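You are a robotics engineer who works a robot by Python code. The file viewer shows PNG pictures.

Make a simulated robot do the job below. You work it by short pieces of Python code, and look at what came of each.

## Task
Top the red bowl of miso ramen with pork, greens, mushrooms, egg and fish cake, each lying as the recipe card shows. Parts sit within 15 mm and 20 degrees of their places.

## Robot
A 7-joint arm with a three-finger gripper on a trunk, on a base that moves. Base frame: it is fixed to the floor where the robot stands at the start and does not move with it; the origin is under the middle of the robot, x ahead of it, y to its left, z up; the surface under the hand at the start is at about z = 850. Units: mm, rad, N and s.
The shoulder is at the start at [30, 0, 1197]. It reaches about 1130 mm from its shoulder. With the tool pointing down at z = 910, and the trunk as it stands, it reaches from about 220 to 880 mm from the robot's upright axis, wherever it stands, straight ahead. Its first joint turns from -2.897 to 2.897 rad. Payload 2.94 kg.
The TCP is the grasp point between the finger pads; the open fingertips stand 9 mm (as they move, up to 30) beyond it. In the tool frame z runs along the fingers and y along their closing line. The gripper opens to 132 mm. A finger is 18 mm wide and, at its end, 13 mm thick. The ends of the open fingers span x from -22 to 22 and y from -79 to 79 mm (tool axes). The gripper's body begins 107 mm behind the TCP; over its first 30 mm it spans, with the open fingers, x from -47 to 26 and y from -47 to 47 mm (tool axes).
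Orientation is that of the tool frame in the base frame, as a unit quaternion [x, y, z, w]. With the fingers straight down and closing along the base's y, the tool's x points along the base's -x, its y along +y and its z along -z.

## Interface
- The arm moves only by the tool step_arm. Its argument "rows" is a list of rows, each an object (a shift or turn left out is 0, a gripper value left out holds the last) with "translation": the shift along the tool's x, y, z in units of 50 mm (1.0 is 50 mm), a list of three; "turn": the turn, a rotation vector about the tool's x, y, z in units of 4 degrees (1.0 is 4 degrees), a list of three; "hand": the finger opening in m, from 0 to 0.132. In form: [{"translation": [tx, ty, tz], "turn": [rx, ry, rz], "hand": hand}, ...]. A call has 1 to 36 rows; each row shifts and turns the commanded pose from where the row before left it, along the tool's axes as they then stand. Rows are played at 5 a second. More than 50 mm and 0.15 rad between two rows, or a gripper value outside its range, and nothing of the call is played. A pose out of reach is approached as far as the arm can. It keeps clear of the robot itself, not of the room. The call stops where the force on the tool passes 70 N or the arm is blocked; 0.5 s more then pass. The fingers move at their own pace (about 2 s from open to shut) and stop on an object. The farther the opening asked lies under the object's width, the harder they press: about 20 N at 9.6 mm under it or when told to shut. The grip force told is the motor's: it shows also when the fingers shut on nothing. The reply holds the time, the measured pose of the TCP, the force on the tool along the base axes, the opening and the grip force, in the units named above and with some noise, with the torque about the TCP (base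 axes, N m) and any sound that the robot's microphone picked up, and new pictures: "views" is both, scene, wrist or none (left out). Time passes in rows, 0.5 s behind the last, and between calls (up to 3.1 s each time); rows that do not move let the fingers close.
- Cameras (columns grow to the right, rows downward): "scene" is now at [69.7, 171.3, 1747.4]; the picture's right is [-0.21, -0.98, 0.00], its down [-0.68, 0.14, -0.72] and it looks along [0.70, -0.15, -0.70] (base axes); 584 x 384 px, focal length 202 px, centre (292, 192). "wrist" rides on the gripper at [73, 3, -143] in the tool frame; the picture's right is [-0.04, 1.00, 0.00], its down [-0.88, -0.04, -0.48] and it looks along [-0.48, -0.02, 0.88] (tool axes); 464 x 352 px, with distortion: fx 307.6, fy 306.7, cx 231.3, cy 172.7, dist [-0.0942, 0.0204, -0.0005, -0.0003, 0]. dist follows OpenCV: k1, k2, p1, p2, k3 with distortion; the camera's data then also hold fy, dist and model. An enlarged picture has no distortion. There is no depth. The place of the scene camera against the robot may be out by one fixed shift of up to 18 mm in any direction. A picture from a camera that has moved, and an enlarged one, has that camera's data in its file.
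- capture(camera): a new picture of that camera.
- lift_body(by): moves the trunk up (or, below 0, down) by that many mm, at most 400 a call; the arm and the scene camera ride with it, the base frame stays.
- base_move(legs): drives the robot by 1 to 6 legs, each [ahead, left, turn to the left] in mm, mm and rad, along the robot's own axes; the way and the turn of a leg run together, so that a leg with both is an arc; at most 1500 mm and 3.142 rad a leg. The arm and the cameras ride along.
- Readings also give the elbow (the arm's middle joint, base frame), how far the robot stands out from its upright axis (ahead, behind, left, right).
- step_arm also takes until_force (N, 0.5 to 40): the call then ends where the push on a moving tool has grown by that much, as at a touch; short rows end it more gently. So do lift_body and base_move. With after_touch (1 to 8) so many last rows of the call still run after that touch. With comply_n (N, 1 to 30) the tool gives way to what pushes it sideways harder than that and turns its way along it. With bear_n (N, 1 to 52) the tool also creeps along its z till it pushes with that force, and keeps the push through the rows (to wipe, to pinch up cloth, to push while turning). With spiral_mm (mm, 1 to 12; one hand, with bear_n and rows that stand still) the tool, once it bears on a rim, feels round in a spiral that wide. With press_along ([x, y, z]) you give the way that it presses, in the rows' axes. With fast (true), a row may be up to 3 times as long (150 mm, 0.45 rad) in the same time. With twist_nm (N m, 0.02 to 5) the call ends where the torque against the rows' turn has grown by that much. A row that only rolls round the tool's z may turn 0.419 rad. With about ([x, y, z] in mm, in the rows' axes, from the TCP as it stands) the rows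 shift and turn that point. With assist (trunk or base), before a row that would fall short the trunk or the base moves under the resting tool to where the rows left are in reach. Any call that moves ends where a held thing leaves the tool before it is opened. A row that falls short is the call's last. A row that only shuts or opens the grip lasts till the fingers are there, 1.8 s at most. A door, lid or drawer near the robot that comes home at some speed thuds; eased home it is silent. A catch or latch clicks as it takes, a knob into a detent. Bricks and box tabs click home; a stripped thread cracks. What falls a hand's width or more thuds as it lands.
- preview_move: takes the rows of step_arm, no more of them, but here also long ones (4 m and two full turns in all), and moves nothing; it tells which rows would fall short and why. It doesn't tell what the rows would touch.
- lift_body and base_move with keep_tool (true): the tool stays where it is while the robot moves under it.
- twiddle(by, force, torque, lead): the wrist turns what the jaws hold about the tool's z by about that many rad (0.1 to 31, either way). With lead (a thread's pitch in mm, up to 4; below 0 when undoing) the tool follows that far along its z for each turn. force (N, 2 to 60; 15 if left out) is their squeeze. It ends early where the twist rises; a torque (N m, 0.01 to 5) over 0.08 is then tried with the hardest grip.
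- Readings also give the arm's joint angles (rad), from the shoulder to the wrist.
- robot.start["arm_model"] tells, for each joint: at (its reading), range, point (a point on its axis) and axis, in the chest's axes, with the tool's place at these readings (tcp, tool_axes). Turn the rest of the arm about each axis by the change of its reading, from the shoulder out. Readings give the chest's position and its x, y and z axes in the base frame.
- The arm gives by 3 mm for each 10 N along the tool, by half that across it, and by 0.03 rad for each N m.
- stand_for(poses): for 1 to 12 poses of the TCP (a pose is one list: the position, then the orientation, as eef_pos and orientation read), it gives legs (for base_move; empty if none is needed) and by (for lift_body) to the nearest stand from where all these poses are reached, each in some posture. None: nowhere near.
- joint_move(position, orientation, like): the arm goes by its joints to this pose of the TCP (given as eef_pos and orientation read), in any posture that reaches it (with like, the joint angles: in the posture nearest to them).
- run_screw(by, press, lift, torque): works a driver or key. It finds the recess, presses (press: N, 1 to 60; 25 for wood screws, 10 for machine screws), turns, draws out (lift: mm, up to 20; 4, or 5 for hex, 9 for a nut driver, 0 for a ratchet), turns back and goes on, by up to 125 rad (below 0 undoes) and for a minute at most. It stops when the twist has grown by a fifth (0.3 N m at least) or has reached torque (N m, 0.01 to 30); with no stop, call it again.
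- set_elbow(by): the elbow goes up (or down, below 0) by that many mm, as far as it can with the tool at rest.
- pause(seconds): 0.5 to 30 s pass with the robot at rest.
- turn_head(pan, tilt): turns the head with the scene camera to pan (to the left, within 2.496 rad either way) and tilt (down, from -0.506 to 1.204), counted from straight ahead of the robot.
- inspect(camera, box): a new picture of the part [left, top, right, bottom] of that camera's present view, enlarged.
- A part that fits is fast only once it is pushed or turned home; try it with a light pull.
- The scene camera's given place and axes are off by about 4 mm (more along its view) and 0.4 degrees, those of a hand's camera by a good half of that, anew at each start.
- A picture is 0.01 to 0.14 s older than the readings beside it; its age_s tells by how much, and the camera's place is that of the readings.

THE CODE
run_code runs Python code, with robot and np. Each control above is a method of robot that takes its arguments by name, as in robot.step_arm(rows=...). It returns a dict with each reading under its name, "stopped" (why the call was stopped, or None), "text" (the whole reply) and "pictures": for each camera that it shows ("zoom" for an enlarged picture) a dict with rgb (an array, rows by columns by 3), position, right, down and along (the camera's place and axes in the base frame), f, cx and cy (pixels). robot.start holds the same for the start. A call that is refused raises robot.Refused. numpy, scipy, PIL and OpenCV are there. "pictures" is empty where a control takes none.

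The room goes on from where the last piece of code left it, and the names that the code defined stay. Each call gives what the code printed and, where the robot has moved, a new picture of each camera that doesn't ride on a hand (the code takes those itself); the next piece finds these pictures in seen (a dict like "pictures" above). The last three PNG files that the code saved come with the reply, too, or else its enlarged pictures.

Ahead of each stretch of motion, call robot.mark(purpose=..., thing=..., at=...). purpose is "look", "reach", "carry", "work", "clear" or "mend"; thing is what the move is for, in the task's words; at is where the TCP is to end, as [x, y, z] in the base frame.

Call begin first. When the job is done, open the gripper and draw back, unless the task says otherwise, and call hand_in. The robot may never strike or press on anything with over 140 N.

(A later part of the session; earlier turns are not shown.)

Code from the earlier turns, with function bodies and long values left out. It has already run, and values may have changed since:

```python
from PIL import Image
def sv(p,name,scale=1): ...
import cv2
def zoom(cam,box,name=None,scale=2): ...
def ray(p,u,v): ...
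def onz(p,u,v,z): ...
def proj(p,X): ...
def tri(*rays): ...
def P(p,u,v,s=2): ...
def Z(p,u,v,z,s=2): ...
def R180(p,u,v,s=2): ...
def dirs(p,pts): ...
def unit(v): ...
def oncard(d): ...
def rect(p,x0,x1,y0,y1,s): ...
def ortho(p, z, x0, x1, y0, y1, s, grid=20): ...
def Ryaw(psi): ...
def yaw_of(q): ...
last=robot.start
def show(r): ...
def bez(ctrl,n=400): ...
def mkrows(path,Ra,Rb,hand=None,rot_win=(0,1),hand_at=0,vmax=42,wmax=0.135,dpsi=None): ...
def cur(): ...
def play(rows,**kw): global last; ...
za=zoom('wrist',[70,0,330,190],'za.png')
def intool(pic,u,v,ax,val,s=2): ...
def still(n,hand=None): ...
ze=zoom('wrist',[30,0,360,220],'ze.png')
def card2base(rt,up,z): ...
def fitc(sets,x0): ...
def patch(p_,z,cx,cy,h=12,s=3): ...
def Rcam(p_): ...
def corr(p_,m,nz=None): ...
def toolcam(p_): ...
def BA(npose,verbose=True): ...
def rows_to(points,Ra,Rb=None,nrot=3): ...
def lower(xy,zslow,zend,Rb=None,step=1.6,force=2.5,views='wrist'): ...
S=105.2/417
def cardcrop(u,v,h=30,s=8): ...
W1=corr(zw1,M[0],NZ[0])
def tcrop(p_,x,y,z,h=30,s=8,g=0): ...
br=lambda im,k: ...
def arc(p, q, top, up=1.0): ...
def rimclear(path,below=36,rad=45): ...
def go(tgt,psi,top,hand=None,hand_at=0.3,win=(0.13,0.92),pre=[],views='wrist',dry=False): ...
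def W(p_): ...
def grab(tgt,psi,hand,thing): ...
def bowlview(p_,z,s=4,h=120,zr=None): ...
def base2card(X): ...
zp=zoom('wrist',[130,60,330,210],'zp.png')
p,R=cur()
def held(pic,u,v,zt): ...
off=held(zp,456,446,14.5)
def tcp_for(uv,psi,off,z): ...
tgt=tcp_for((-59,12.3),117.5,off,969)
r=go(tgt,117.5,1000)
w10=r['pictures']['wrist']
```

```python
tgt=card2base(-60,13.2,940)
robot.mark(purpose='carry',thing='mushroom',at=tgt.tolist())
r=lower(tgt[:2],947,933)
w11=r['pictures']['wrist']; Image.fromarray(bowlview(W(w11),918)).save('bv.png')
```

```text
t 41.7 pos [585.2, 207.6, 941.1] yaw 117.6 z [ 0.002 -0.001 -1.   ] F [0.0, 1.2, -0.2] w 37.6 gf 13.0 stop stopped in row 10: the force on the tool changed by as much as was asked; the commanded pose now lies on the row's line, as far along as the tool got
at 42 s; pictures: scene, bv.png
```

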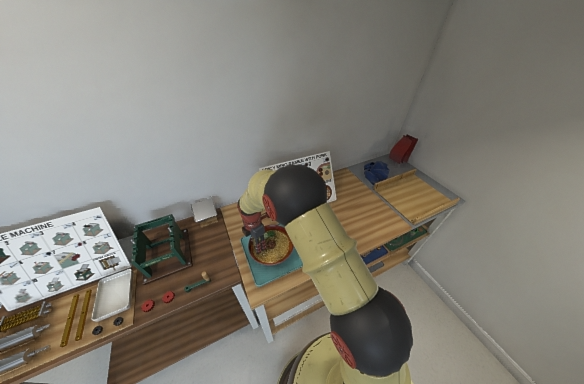

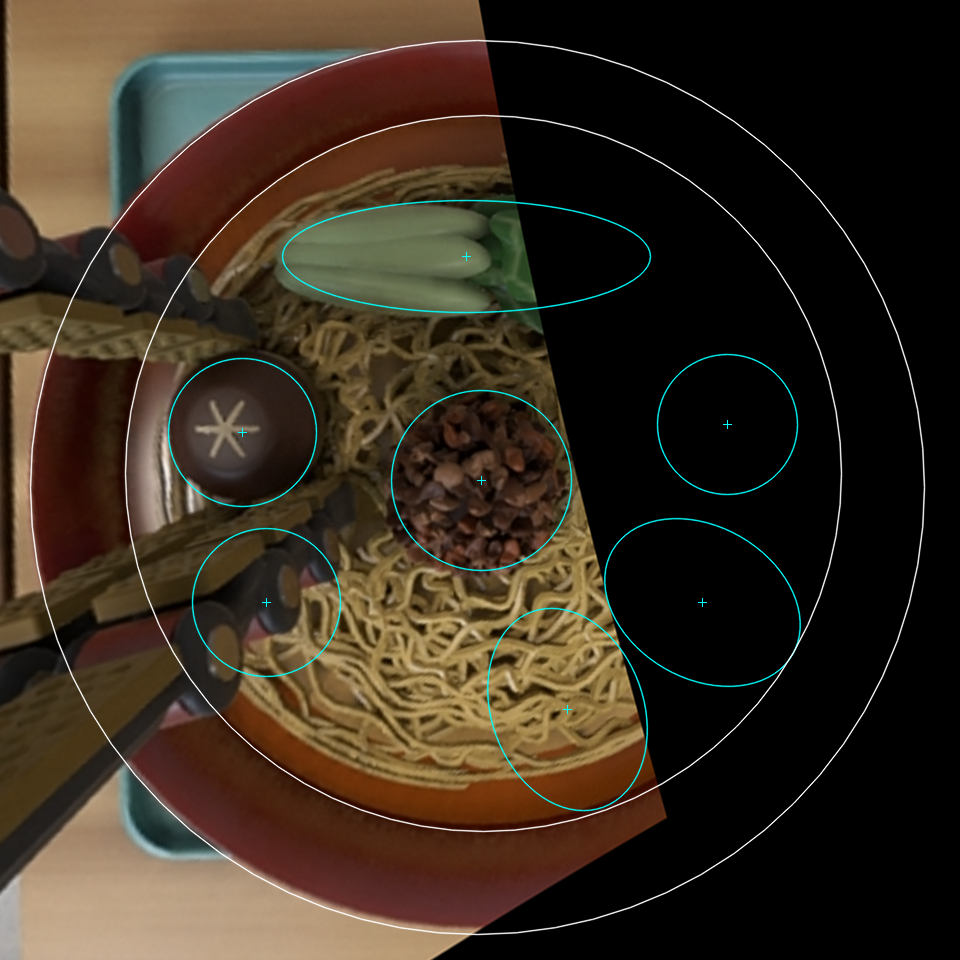

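```python
def rectpts(x0,x1,y0,y1,n=7):
    xs=np.linspace(x0,x1,n);ys=np.linspace(y0,y1,n)
    return np.array([(x,y) for x in xs for y in ys])
def fingers(wd,th=13,ex=0):
    return np.vstack([rectpts(-9-ex,9+ex,-wd/2-th,-wd/2),rectpts(4,22+ex,wd/2,wd/2+th),rectpts(-22-ex,-4,wd/2,wd/2+th)])
def place_f(P_,c,al):
    a=np.radians(al);y=np.array([np.cos(a),np.sin(a)]);x=np.array([-np.sin(a),np.cos(a)]);return np.array(c)+P_[:,:1]*x+P_[:,1:]*y
def d_ell(P_,c,a,b,an):
    t=np.radians(an);q=P_-c;u=q@[np.cos(t),np.sin(t)];v=q@[-np.sin(t),np.cos(t)]
    k=np.sqrt((u/a)**2+(v/b)**2);g=np.sqrt((u/a**2)**2+(v/b**2)**2)+1e-9;return k*(k-1)/g
PK=np.array([-0.5,-0.8]);MA=np.array([-58.6,13.])
def clr_Mb(c,al):
    T=place_f(fingers(43),c,al);K=place_f(fingers(43,19.7,1),c,al)
    return np.array([96.4-np.linalg.norm(T,axis=1).max(),d_ell(T,PK,22.5,22.5,0).min(),d_ell(K,PK,22.5,22.5,0).min()+2,d_ell(T,MA,18.8,18.8,0).min(),np.linalg.norm(c-MA)-37.6])
for al in list(range(150,225,10))+list(range(-30,45,10)):
    best=max(((clr_Mb(np.array([-53.6+dx,-30.5+dy]),al).min()-0.3*np.hypot(dx,dy),dx,dy) for dx in np.arange(-5,5.1,1) for dy in np.arange(-5,5.1,1) if np.hypot(dx,dy)<=5))
    print(al,'psi',al-167.5,best[1:],clr_Mb(np.array([-53.6+best[1],-30.5+best[2]]),al).round(1))
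```

```text
150 psi -17.5 (np.float64(1.0), np.float64(-3.0)) [-3.5 22.9 23.9 -3.5  9.3]
160 psi -7.5 (np.float64(4.0), np.float64(-1.0)) [-1.8 14.2 15.2 -2.1  7.8]
170 psi 2.5 (np.float64(4.0), np.float64(2.0)) [-1.5  5.8  5.4 -0.7  4.9]
180 psi 12.5 (np.float64(4.0), np.float64(2.0)) [-1.7  1.2 -1.1  4.4  4.9]
190 psi 22.5 (np.float64(2.0), np.float64(1.0)) [-3.4  0.8 -3.6 11.7  5.5]
200 psi 32.5 (np.float64(1.0), np.float64(1.0)) [-2.8  1.8 -2.9 16.5  5.3]
210 psi 42.5 (np.float64(1.0), np.float64(0.0)) [-1.4  3.  -1.7 13.3  6.3]
220 psi 52.5 (np.float64(2.0), np.float64(-1.0)) [-2.9  1.9 -2.8 10.8  7.4]
-30 psi -197.5 (np.float64(3.0), np.float64(-3.0)) [8.1 8.9 9.9 8.5 9.6]
-20 psi -187.5 (np.float64(3.0), np.float64(-4.0)) [ 4.8  4.3  5.3 14.1 10.6]
-10 psi -177.5 (np.float64(0.0), np.float64(-4.0)) [-0.3  1.1 -0.4 19.  10.2]
0 psi -167.5 (np.float64(-2.0), np.float64(-3.0)) [-3.2  0.7 -3.6 15.8  9. ]
10 psi -157.5 (np.float64(-2.0), np.float64(1.0)) [-2.2  2.2 -2.4  7.8  5. ]
20 psi -147.5 (np.float64(-1.0), np.float64(1.0)) [-1.2  3.7 -1.   3.3  5.1]
30 psi -137.5 (np.float64(0.0), np.float64(0.0)) [-0.2  4.  -0.6 -0.2  6.2]
40 psi -127.5 (np.float64(1.0), np.float64(-3.0)) [-1.4  4.  -0.7 -1.3  9.3]
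at 42 s; pictures: none, as the robot has not moved
```

```python
p,R=cur()
robot.mark(purpose='clear',thing='mushroom',at=p.tolist())
play(still(1,45))
tgt=np.array([556.4,-184.2,925.])
robot.mark(purpose='reach',thing='mushroom',at=tgt.tolist())
r=go(tgt,6,1003,hand=52)
w12=r['pictures']['wrist']
zb=zoom('scene',[240,210,300,272],'zb.png',1.5)
zp=zoom('wrist',[110,30,350,210],'zp.png')
Image.fromarray(tcrop(W(zp),556.4,-184.2,870,h=45,g=10)).save('cmp.png')
```

```text
t 43.1 pos [583.6, 205.3, 941.1] yaw 117.6 z [ 0.002 -0.001 -1.   ] F [-0.1, -0.4, 0.9] w 45.5 gf 0.2 stop None
18 rim clearance 37 every row is in reach
t 47.9 pos [555.0, -183.9, 924.0] yaw 5.7 z [-0.     0.002 -1.   ] F [-0.6, 0.0, -0.6] w 52.6 gf 0.0 stop None
at 48 s; pictures: scene, zb.png, zp.png, cmp.png
```

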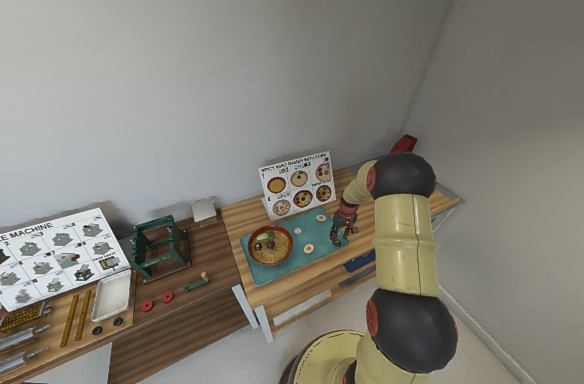

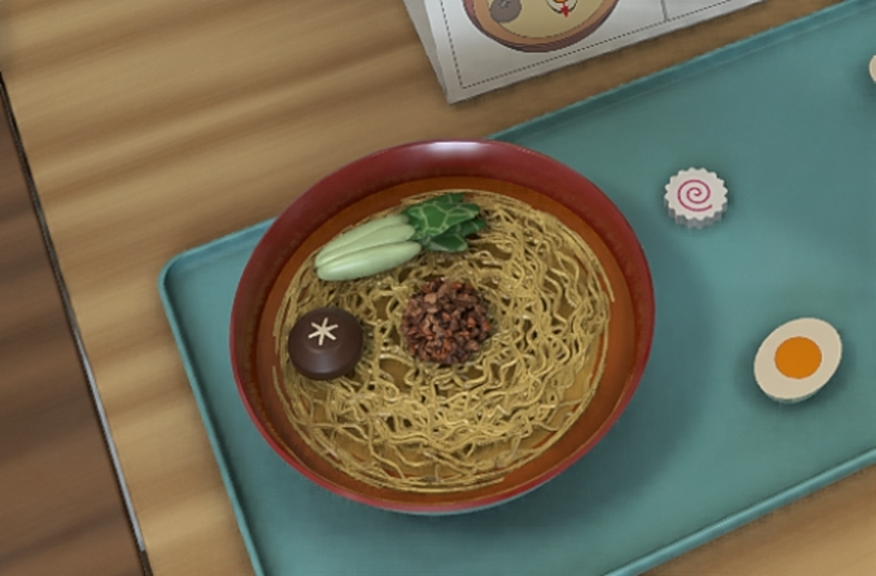

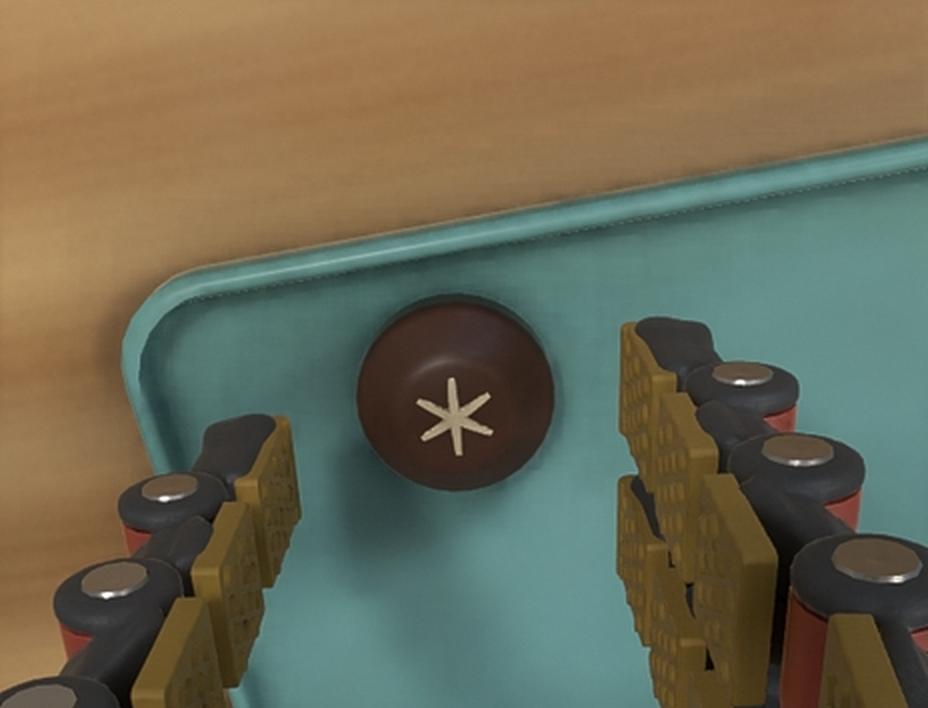

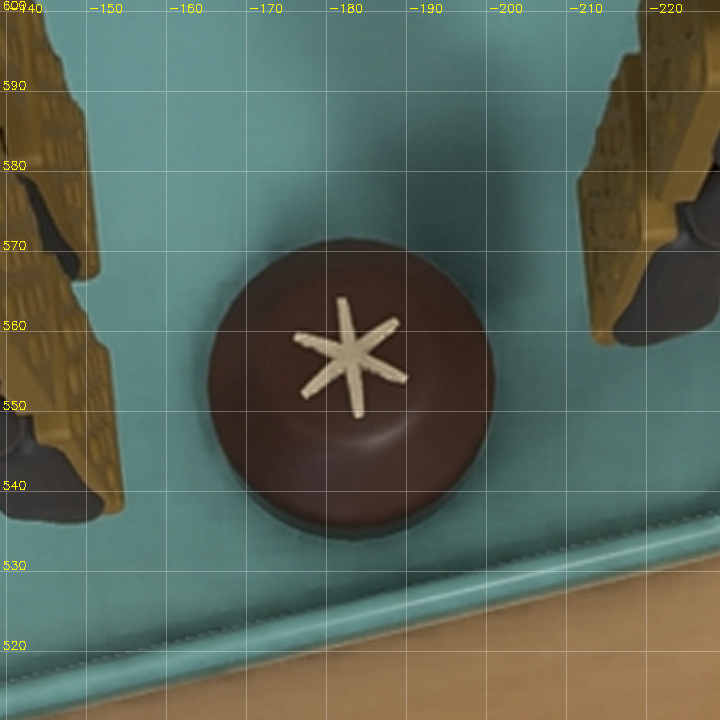

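```python
r=grab([556.6,-183.3,885],6,30,'mushroom')
zp=zoom('wrist',[130,60,330,210],'zp.png')
```

```text
t 50.8 pos [558.6, -184.8, 885.4] yaw 6.2 z [ 0.  0. -1.] F [0.3, 0.6, 1.2] w 37.1 gf 12.2 stop None
at 51 s; pictures: scene, zp.png
```

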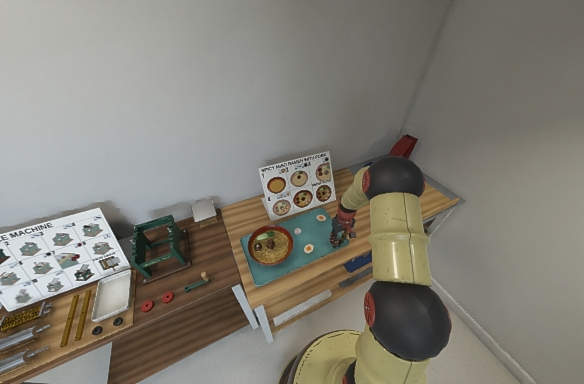

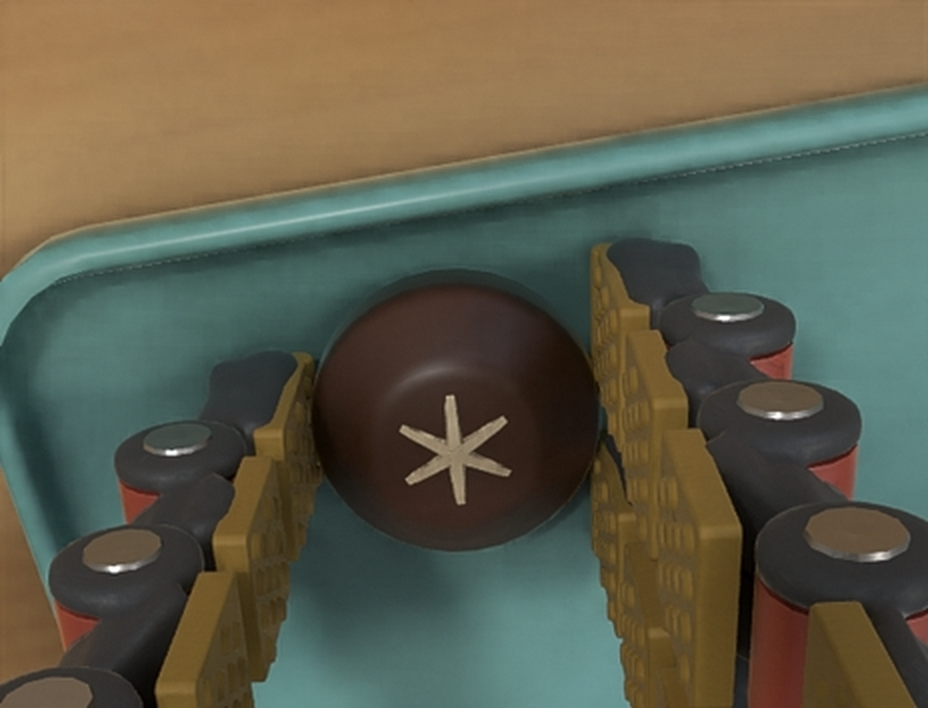

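```python
off=held(zp,456,452,14.5);print(off)
tgt=tcp_for((-52,-31),160.5,off,969);print(clr_Mb(base2card(tgt),160.5+167.5))
robot.mark(purpose='carry',thing='mushroom',at=tgt.tolist())
r=go(tgt,160.5,1003,win=(0.09,0.95))
w13=r['pictures']['wrist']; Image.fromarray(bowlview(W(w13),918)).save('bv.png')
print(base2card(last['eef_pos']),base2card(tgt))
```

```text
[ 0.69074269  0.41303172 14.5       ]
[ 7.21710198  9.09274868 10.09264205  6.71230221  7.15534033]
23 rim clearance 38 every row is in reach
t 56.5 pos [541.8, 192.2, 969.1] yaw 160.4 z [ 0.002 -0.    -1.   ] F [0.0, 0.3, 0.2] w 37.1 gf 12.2 stop None
[-54.73736545 -31.60175349] [-52.71630862 -31.36690955]
at 57 s; pictures: scene, bv.png
```

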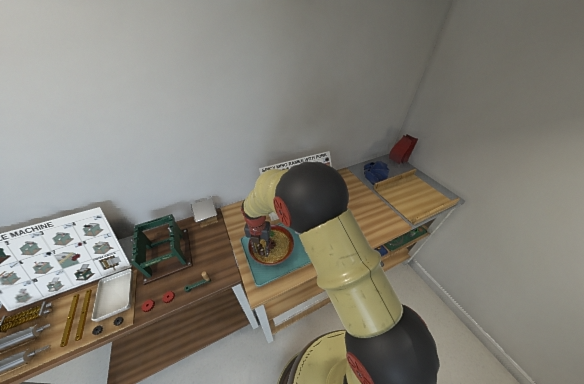

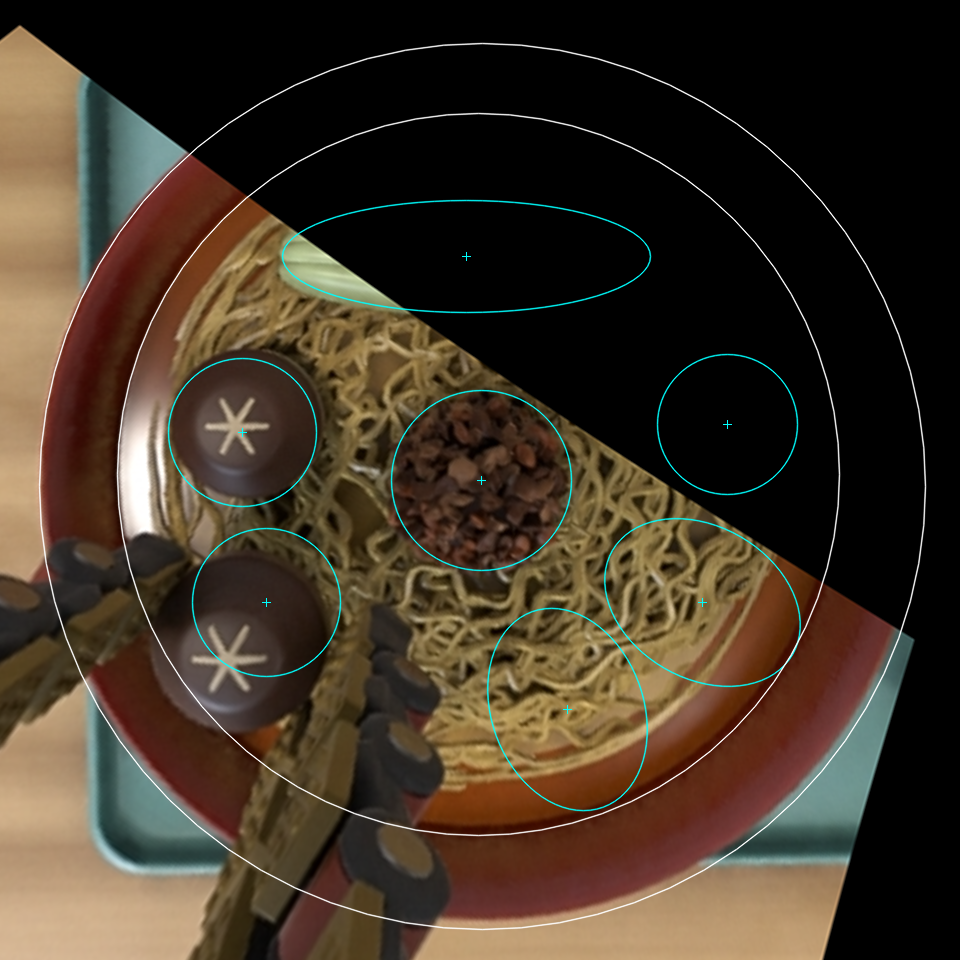

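```python
tgt=card2base(-53.3,-30.3,940.5)
robot.mark(purpose='carry',thing='mushroom',at=tgt.tolist())
r=lower(tgt[:2],947,933)
w14=r['pictures']['wrist']; Image.fromarray(bowlview(W(w14),918)).save('bv.png')
# egg outlines: tray and card
def ellfit(mask):
    cs,_=cv2.findContours(mask.astype('uint8'),cv2.RETR_EXTERNAL,cv2.CHAIN_APPROX_NONE);c=max(cs,key=cv2.contourArea)
    (cx,cy),(d1,d2),an=cv2.fitEllipse(c);return cx,cy,d2,d1,(90-an+90)%180-90
def eggfit(p_,x,y,z,h=32,s=8):
    im=tcrop(p_,x,y,z,h,s).astype(int);m=(im[...,0]>im[...,1]+2)&(im[...,0]>150)
    cx,cy,a_,b_,an=ellfit(m);return np.round([x+h-cy/s,y+h-cx/s,a_/s,b_/s,an],1)
print('e1',eggfit(W1,550,-32,872),'e2',eggfit(W1,718,-152,872),eggfit(W(ze),718,-152,872))
for u,v in ((751,666),(617,772)):
    im=cardcrop(u,v,32).astype(int);m=((im[...,2]>95)&(im[...,0]>120)).astype('uint8')
    n_,lab=cv2.connectedComponents(m);k=np.argmax(np.bincount(lab.ravel())[1:])+1
    cx,cy,a_,b_,an=ellfit(lab==k);print('card',round((u-530.5)*S+cx/8-32,1),round((545-v)*S-cy/8+32,1),a_/8,b_/8,an)
print(tri(P(W1,372,613),P(W(za),200,529),P(W(ze),160,555)))
```

```text
t 59.0 pos [543.9, 190.2, 939.8] yaw 160.4 z [ 0.002 -0.    -1.   ] F [0.4, -0.7, -0.3] w 37.1 gf 12.0 stop stopped in row 10: the force on the tool changed by as much as was asked; the commanded pose now lies on the row's line, as far along as the tool got
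e1 [550.3 -32.2  52.7  38.9  32.9] e2 [ 717.8 -152.    52.5   38.6  -22.8] [ 718.1 -150.9   52.9   38.6  -22.6]
card 55.4 -30.8 51.09965133666992 36.99440002441406 -30.033782958984375
card 21.7 -57.5 51.025943756103516 37.05471420288086 -69.53276062011719
(array([ 717.56749496, -151.72712519,  872.00672843]), [np.float64(0.3876628948353157), np.float64(0.8690789053048894), np.float64(0.7548052642543939)])
at 59 s; pictures: scene, bv.png
```

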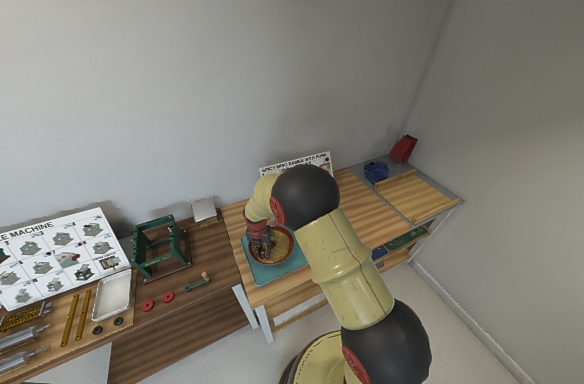

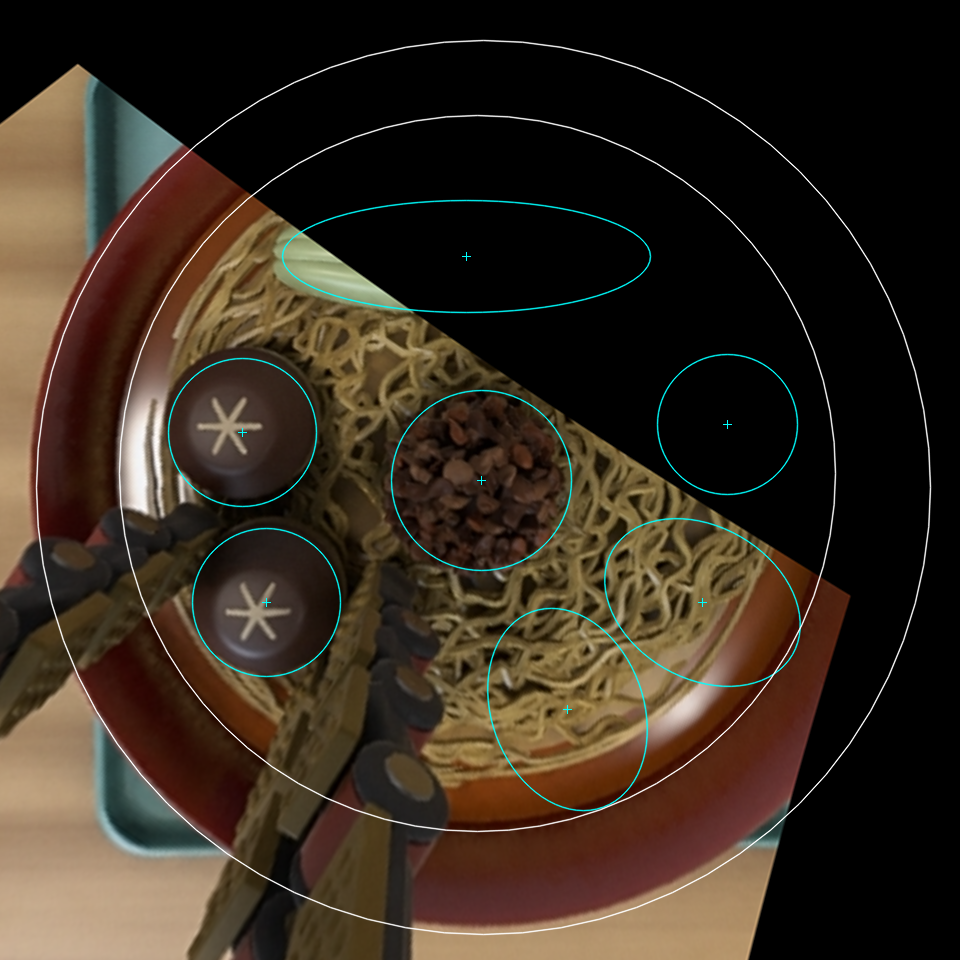

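```python
EA,EB=26.3,19.35
MB=np.array([-53,-30.3])
def ellpts(c,a,b,an):
    t=np.linspace(0,2*np.pi,90);q=np.c_[a*np.cos(t),b*np.sin(t)];r_=np.radians(an);return c+q@np.array([[np.cos(r_),np.sin(r_)],[-np.sin(r_),np.cos(r_)]])
def evalB(A,aA,B,aB,gam,s,op=4):
    al=aB+270-gam   # two-finger side
    ax=np.array([np.cos(np.radians(aB-gam)),np.sin(np.radians(aB-gam))])
    wd=2*np.hypot(EA*np.sin(np.radians(gam)),EB*np.cos(np.radians(gam)))
    T=place_f(fingers(wd+op),B+s*ax,al)
    return np.round([d_ell(T,A,EA,EB,aA).min(),97.3-np.linalg.norm(T,axis=1).max(),d_ell(T,MB,18.8,18.8,0).min(),d_ell(T,PK,22.5,22.5,0).min(),d_ell(ellpts(B,EA,EB,aB),A,EA,EB,aA).min()],1)
A0=np.array([55.4,-30.8]);B0=np.array([21.7,-57.5]);dAB=unit(A0-B0)
for sh in (2,3,4):
  for gam,s in ((0,0),(0,5),(8,6),(12,6),(12,7)):
    for da in (0,3):
        print(sh,gam,s,da,evalB(A0+sh*np.array([0.3,0.95]),-30+da,B0+sh*np.array([-0.95,-0.3]),-70-da,gam,s))
```

```text
2 0 0 0 [-8.   6.6 19.2 22.   5.9]
2 0 0 3 [-7.2  7.9 18.7 20.5  5.4]
2 0 5 0 [-4.8  2.  23.2 26.4  5.9]
2 0 5 3 [-3.5  3.2 22.3 25.1  5.4]
2 8 6 0 [-0.6  4.3 21.8 23.8  5.9]
2 8 6 3 [ 1.1  5.6 21.4 22.5  5.4]
2 12 6 0 [ 1.4  6.  21.1 22.1  5.9]
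2 12 6 3 [ 3.2  7.4 20.9 20.8  5.4]
2 12 7 0 [ 2.3  5.1 21.7 23.1  5.9]
2 12 7 3 [ 4.1  6.5 21.4 21.8  5.4]
3 0 0 0 [-6.3  6.3 18.5 22.5  7.7]
3 0 0 3 [-5.5  7.5 18.  21.   7.1]
3 0 5 0 [-3.1  1.7 22.5 26.9  7.7]
3 0 5 3 [-1.9  2.8 21.7 25.5  7.1]
3 8 6 0 [ 1.   3.9 21.1 24.2  7.7]
3 8 6 3 [ 2.6  5.2 20.7 22.9  7.1]
3 12 6 0 [ 2.9  5.6 20.4 22.5  7.7]
3 12 6 3 [ 4.7  7.  20.2 21.2  7.1]
3 12 7 0 [ 3.8  4.6 20.9 23.5  7.7]
3 12 7 3 [ 5.6  6.  20.6 22.2  7.1]
4 0 0 0 [-4.5  5.9 17.9 23.   9.4]
4 0 0 3 [-3.8  7.1 17.3 21.4  8.9]
4 0 5 0 [-1.4  1.3 22.  27.3  9.4]
4 0 5 3 [-0.2  2.5 21.  25.9  8.9]
4 8 6 0 [ 2.6  3.5 20.5 24.6  9.4]
4 8 6 3 [ 4.2  4.8 19.9 23.3  8.9]
4 12 6 0 [ 4.5  5.2 19.7 22.9  9.4]
4 12 6 3 [ 6.2  6.6 19.4 21.6  8.9]
4 12 7 0 [ 5.4  4.2 20.2 23.9  9.4]
4 12 7 3 [ 7.2  5.6 19.9 22.6  8.9]
at 59 s; pictures: none, as the robot has not moved
```

```python
p,R=cur()
robot.mark(purpose='clear',thing='mushroom',at=p.tolist())
play(still(1,44))
tgt=np.array([550.3,-32.2,928.])
robot.mark(purpose='reach',thing='egg',at=tgt.tolist())
r=go(tgt,122.9,1003,hand=54,hand_at=0.25)
w15=r['pictures']['wrist']
zb=zoom('scene',[240,205,320,272],'zb.png',1.5)
zp=zoom('wrist',[130,60,330,210],'zp.png')
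print(eggfit(W(zp),550.3,-32.2,872))
```

```text
t 59.9 pos [543.3, 190.4, 941.2] yaw 160.4 z [-0.    -0.002 -1.   ] F [0.3, 0.5, -0.3] w 44.4 gf 0.0 stop None
9 rim clearance 29 every row is in reach
t 62.1 pos [548.4, -33.0, 927.6] yaw 123.0 z [ 0.005  0.004 -1.   ] F [0.2, 0.1, 0.3] w 54.7 gf 0.0 stop None
[549.8 -29.9  53.1  39.   33.2]
at 62 s; pictures: scene, zb.png, zp.png
```

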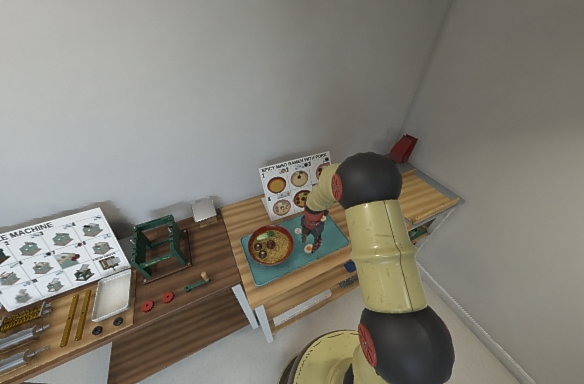

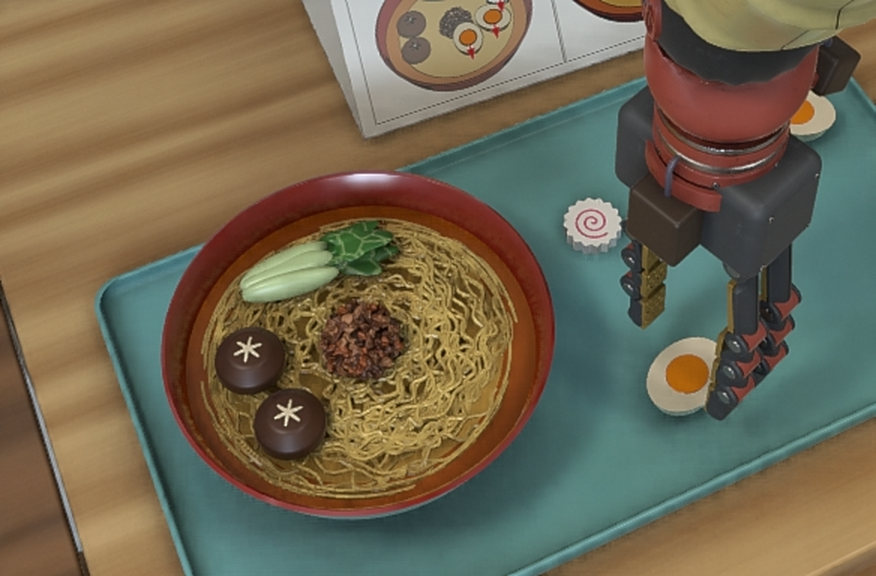

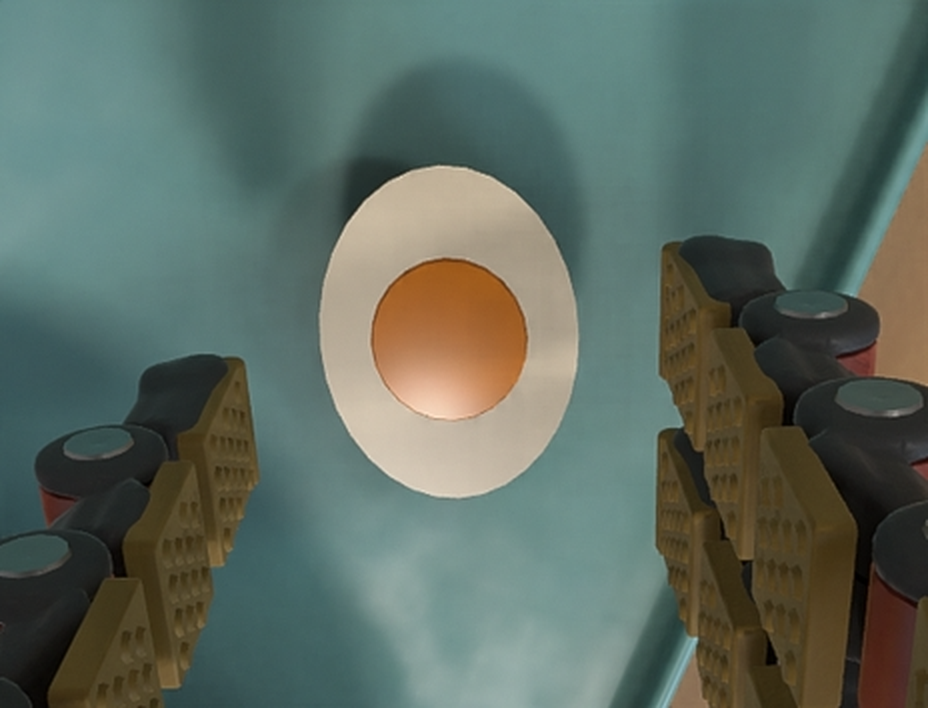

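```python
r=grab([549.8,-31.2,890],123,32,'egg')
zp=zoom('wrist',[130,60,330,210],'zp.png')
for z in (872,874,876): print(z,eggfit(W(zp),550.3,-32.2,z),eggfit(W1,550.3,-32.2,z))
```

```text
t 64.1 pos [551.3, -30.3, 890.9] yaw 122.9 z [-0.001 -0.002 -1.   ] F [-0.6, -0.3, 0.7] w 37.6 gf 8.9 stop None
872 [549.8 -27.5  52.1  32.6  36.7] [550.3 -32.2  52.7  38.8  32.9]
874 [550.3 -28.3  51.5  32.2  36.9] [549.8 -32.3  52.5  38.7  32.9]
876 [550.8 -29.2  51.   31.8  36.7] [549.2 -32.4  52.3  38.5  32.9]
at 64 s; pictures: scene, zp.png
```

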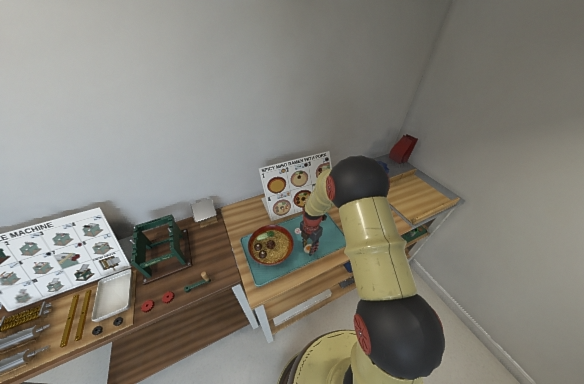

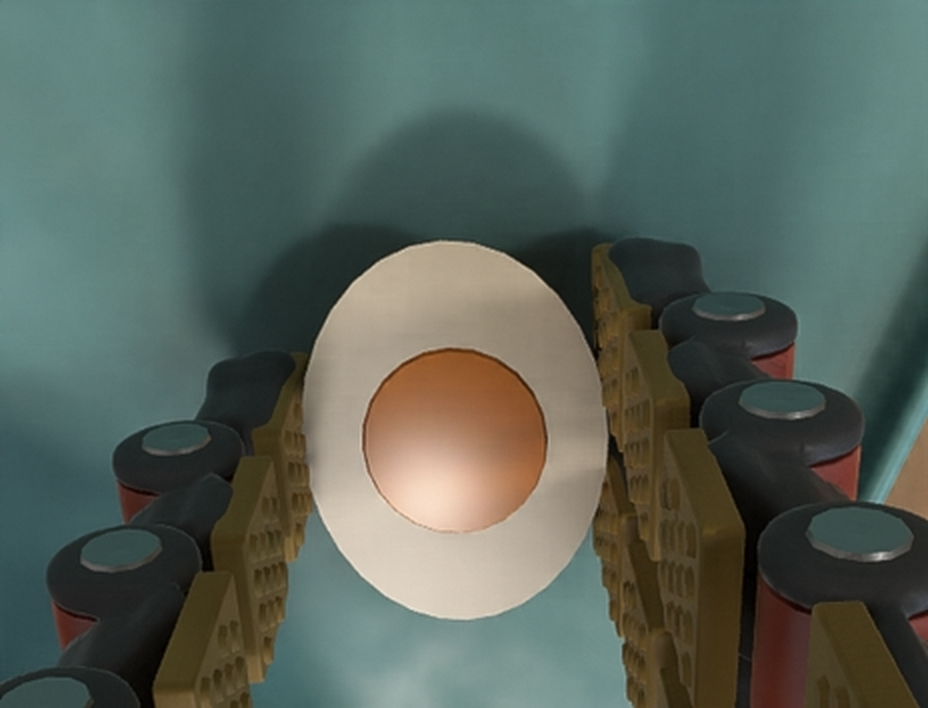

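```python
for zt in (16,18):
    a_,b_,c_,d_=held(zp,450,240,zt),held(zp,461,619,zt),held(zp,303,425,zt),held(zp,607,440,zt);print(zt,(a_+b_)/2,np.linalg.norm(a_-b_),c_,d_)
off=(held(zp,450,240,17)+held(zp,461,619,17))/2
tgt=tcp_for((56.2,-27.3),75.5,off,975)
robot.mark(purpose='carry',thing='egg',at=tgt.tolist())
r=go(tgt,75.5,1003,win=(0.2,0.95))
w16=r['pictures']['wrist']; Image.fromarray(bowlview(W(w16),918)).save('bv.png')
zp=zoom('wrist',[130,60,330,210],'zp.png')
print(base2card(last['eef_pos']),base2card(tgt))
```

```text
16 [ 1.27829298  0.41333595 16.        ] 52.52594556373314 [  4.55645814 -18.7158738   16.        ] [ 0.85154    19.56198383 16.        ]
18 [ 0.36346577  0.35261352 18.        ] 53.17709523684312 [  3.68226943 -19.01373577  18.        ] [-0.06857755 19.73864192 18.        ]
9 rim clearance 31 every row is in reach
t 66.4 pos [571.5, 85.1, 975.0] yaw 75.2 z [ 0.002 -0.003 -1.   ] F [0.1, 0.5, 0.1] w 37.6 gf 8.7 stop None
[ 56.25219345 -25.78644474] [ 55.64245802 -26.58609557]
at 66 s; pictures: scene, bv.png, zp.png
```

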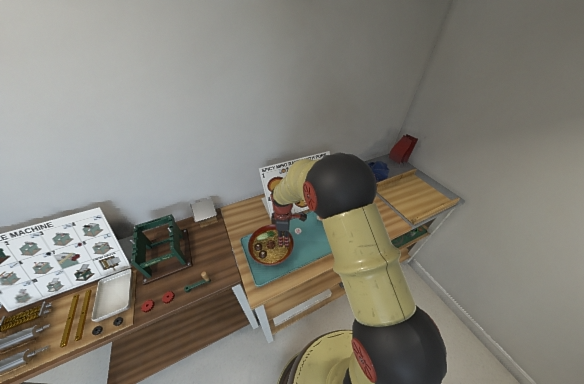

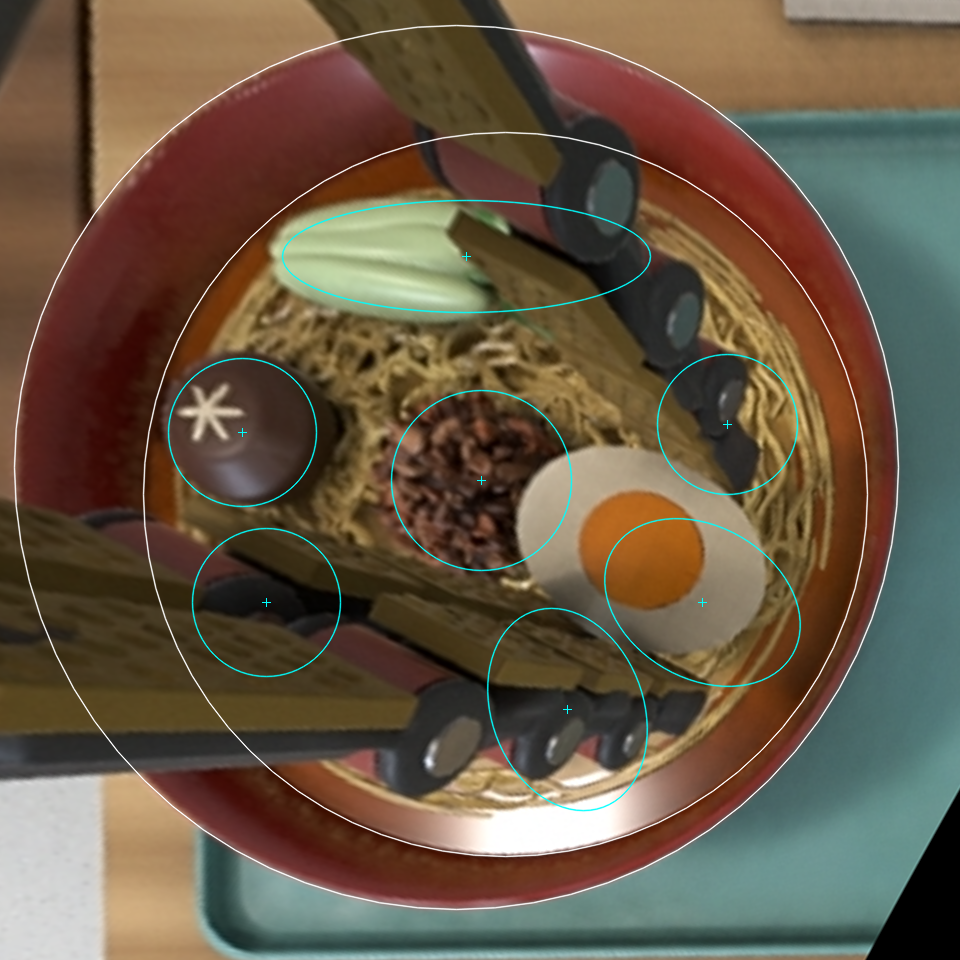

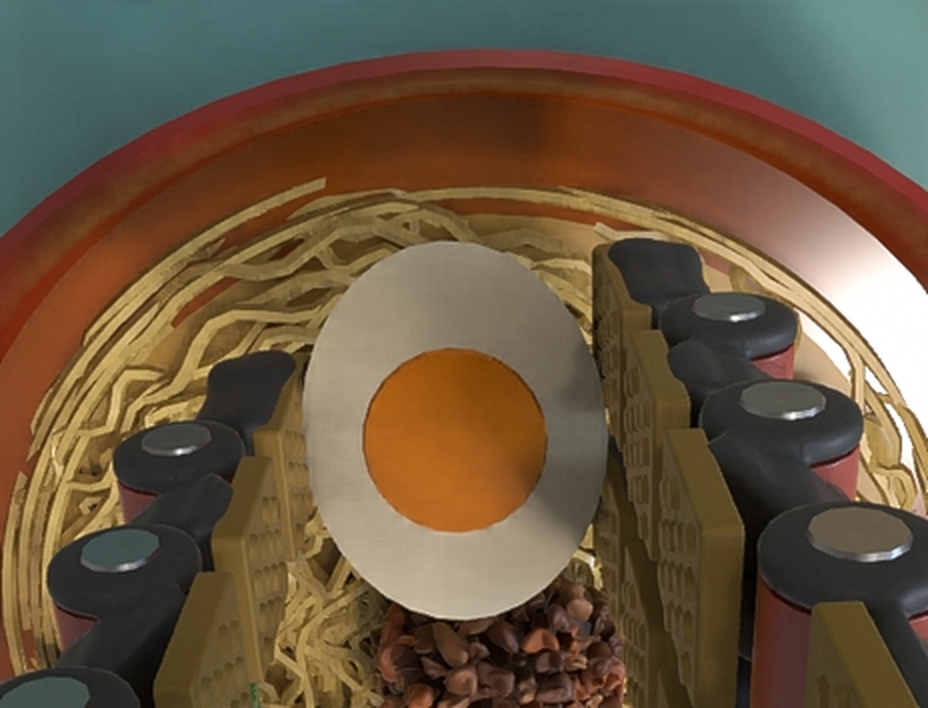

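```python
off=np.array([1.7,0.3,15])
tgt=tcp_for((56.0,-27.2),75.5,off,946)
robot.mark(purpose='carry',thing='egg',at=tgt.tolist())
r=lower(tgt[:2],953,939)
w17=r['pictures']['wrist']; Image.fromarray(bowlview(W(w17),930)).save('bv.png')
```

```text
t 69.0 pos [571.5, 85.7, 947.2] yaw 75.2 z [-0.003 -0.002 -1.   ] F [0.0, -0.1, -0.5] w 37.6 gf 8.7 stop stopped in row 10: the force on the tool changed by as much as was asked; the commanded pose now lies on the row's line, as far along as the tool got
at 69 s; pictures: scene, bv.png
```

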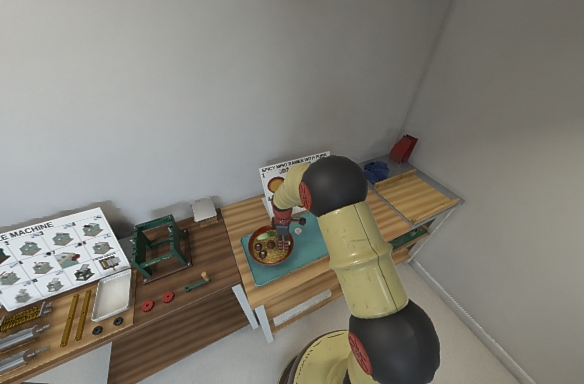

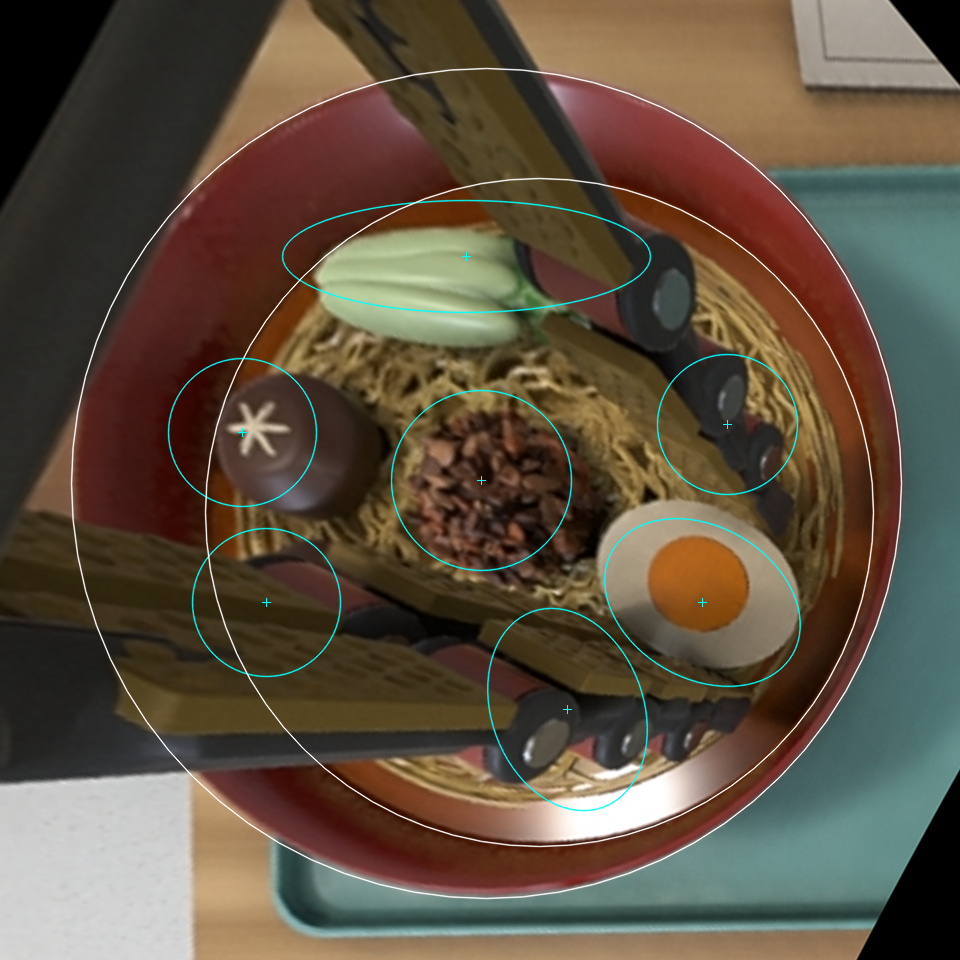

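```python
p,R=cur()
robot.mark(purpose='clear',thing='egg',at=p.tolist())
r=play(still(1,46),views='wrist'); w18=r['pictures']['wrist']
tgt=np.array([716.2,-150.3,928.])+Ryaw(59.3).apply([6,0,0])
robot.mark(purpose='reach',thing='egg',at=tgt.tolist())
r=go(tgt,59.3,1000,hand=54,hand_at=0.25)
w19=r['pictures']['wrist']
zb=zoom('scene',[240,210,300,272],'zb.png',1.5)
zp=zoom('wrist',[130,60,330,210],'zp.png')
print(tgt,eggfit(W(zp),716,-150,875))
```

```text
t 70.2 pos [571.2, 86.1, 946.9] yaw 75.2 z [-0.004 -0.005 -1.   ] F [-0.8, -0.4, -0.8] w 45.7 gf 0.0 stop None
10 rim clearance 13 every row is in reach
t 73.3 pos [713.6, -155.5, 926.2] yaw 59.6 z [ 0.001  0.01  -1.   ] F [0.2, -1.3, 0.6] w 53.7 gf 0.0 stop None
[ 713.13674249 -155.45911363  928.        ] [ 722.7 -145.8   45.2   27.5    6.6]
at 73 s; pictures: scene, zb.png, zp.png
```

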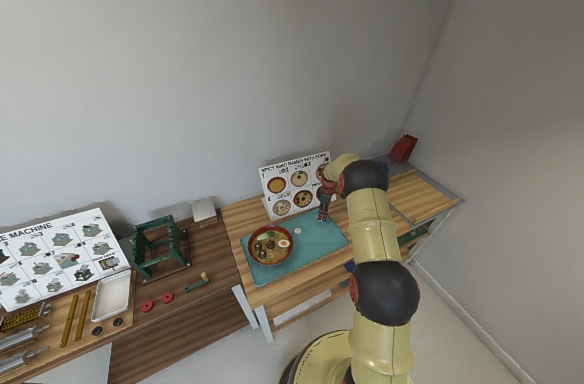

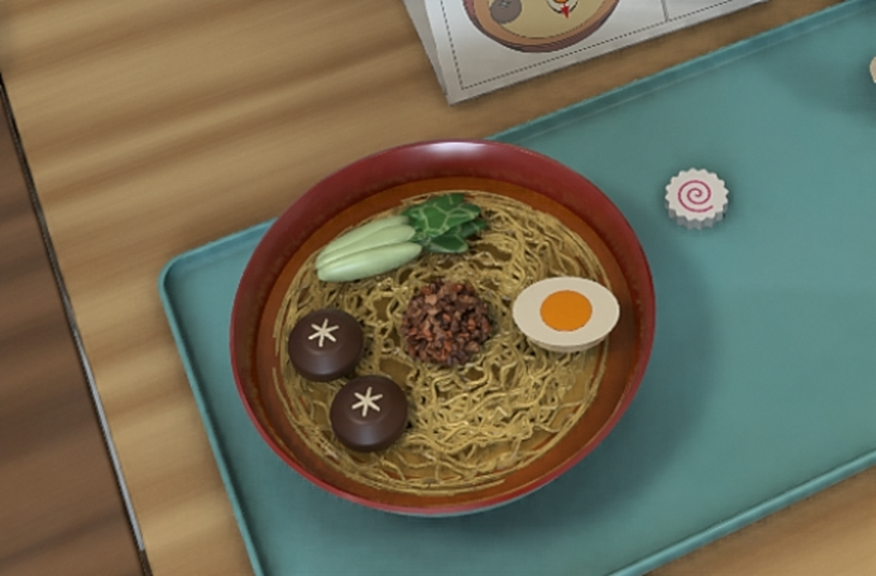

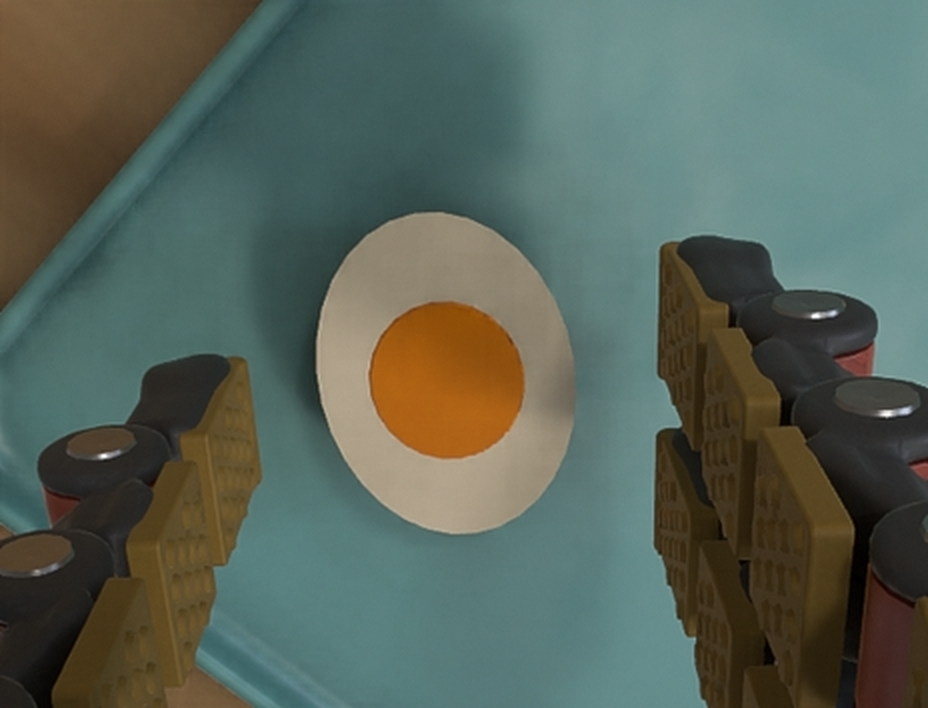

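```python
def egg_tool(pic,zt,h=34,s=8,c=(0,0)):
    q=W(toolcam(pic));xs=np.arange(h,-h,-1/s)+c[0];ys=np.arange(-h,h,1/s)+c[1]
    G=np.stack(np.broadcast_arrays(xs[:,None],ys[None,:],zt),-1).astype(float)
    uv=proj(q,G.reshape(-1,3)).reshape(len(xs),len(ys),2).astype('float32')
    im=cv2.GaussianBlur(cv2.remap(q['rgb'].astype('uint8'),uv[...,0],uv[...,1],cv2.INTER_CUBIC),(0,0),1.5).astype(int)
    m=(im[...,0]>im[...,1]-6)&(im[...,2]>75)&(im[...,0]>90)
    cx,cy,a_,b_,an=ellfit(m);return np.round([c[0]+h-cy/s,c[1]-h+cx/s,a_/s,b_/s,(an%180)-90],1)
for zt in (49,52,55): print(zt,egg_tool(zp,zt,c=(-5,0)))
```

```text
49 [-3.8 -1.6 51.6 38.2  7.1]
52 [-5.  -1.7 52.4 38.7  7.1]
55 [-6.2 -1.8 53.2 39.3  7.1]
at 73 s; pictures: none, as the robot has not moved
```

```python
p,R=cur()
E=p+R.apply([-4.3,-1.9,50.2]);print(E)
tgt=np.r_[E[:2],E[2]+15]+Ryaw(59).apply([6.3,0,0])
r=grab(tgt,59,32,'egg')
zp=zoom('wrist',[130,60,330,220],'zp.png')
for zt in (13,15,17): print(zt,egg_tool(zp,zt,c=(-5,0)))
```

```text
[ 717.47410834 -152.25121821  876.03450687]
t 75.3 pos [713.4, -157.0, 890.6] yaw 58.7 z [-0.002 -0.001 -1.   ] F [-0.6, -0.1, 0.4] w 38.7 gf 11.0 stop None
13 [-5.1 -0.7 49.9 33.6  7.3]
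15 [-6.1 -0.8 50.6 34.1  7.3]
17 [-7.1 -0.8 51.2 34.5  7.4]
at 75 s; pictures: scene, zp.png
```

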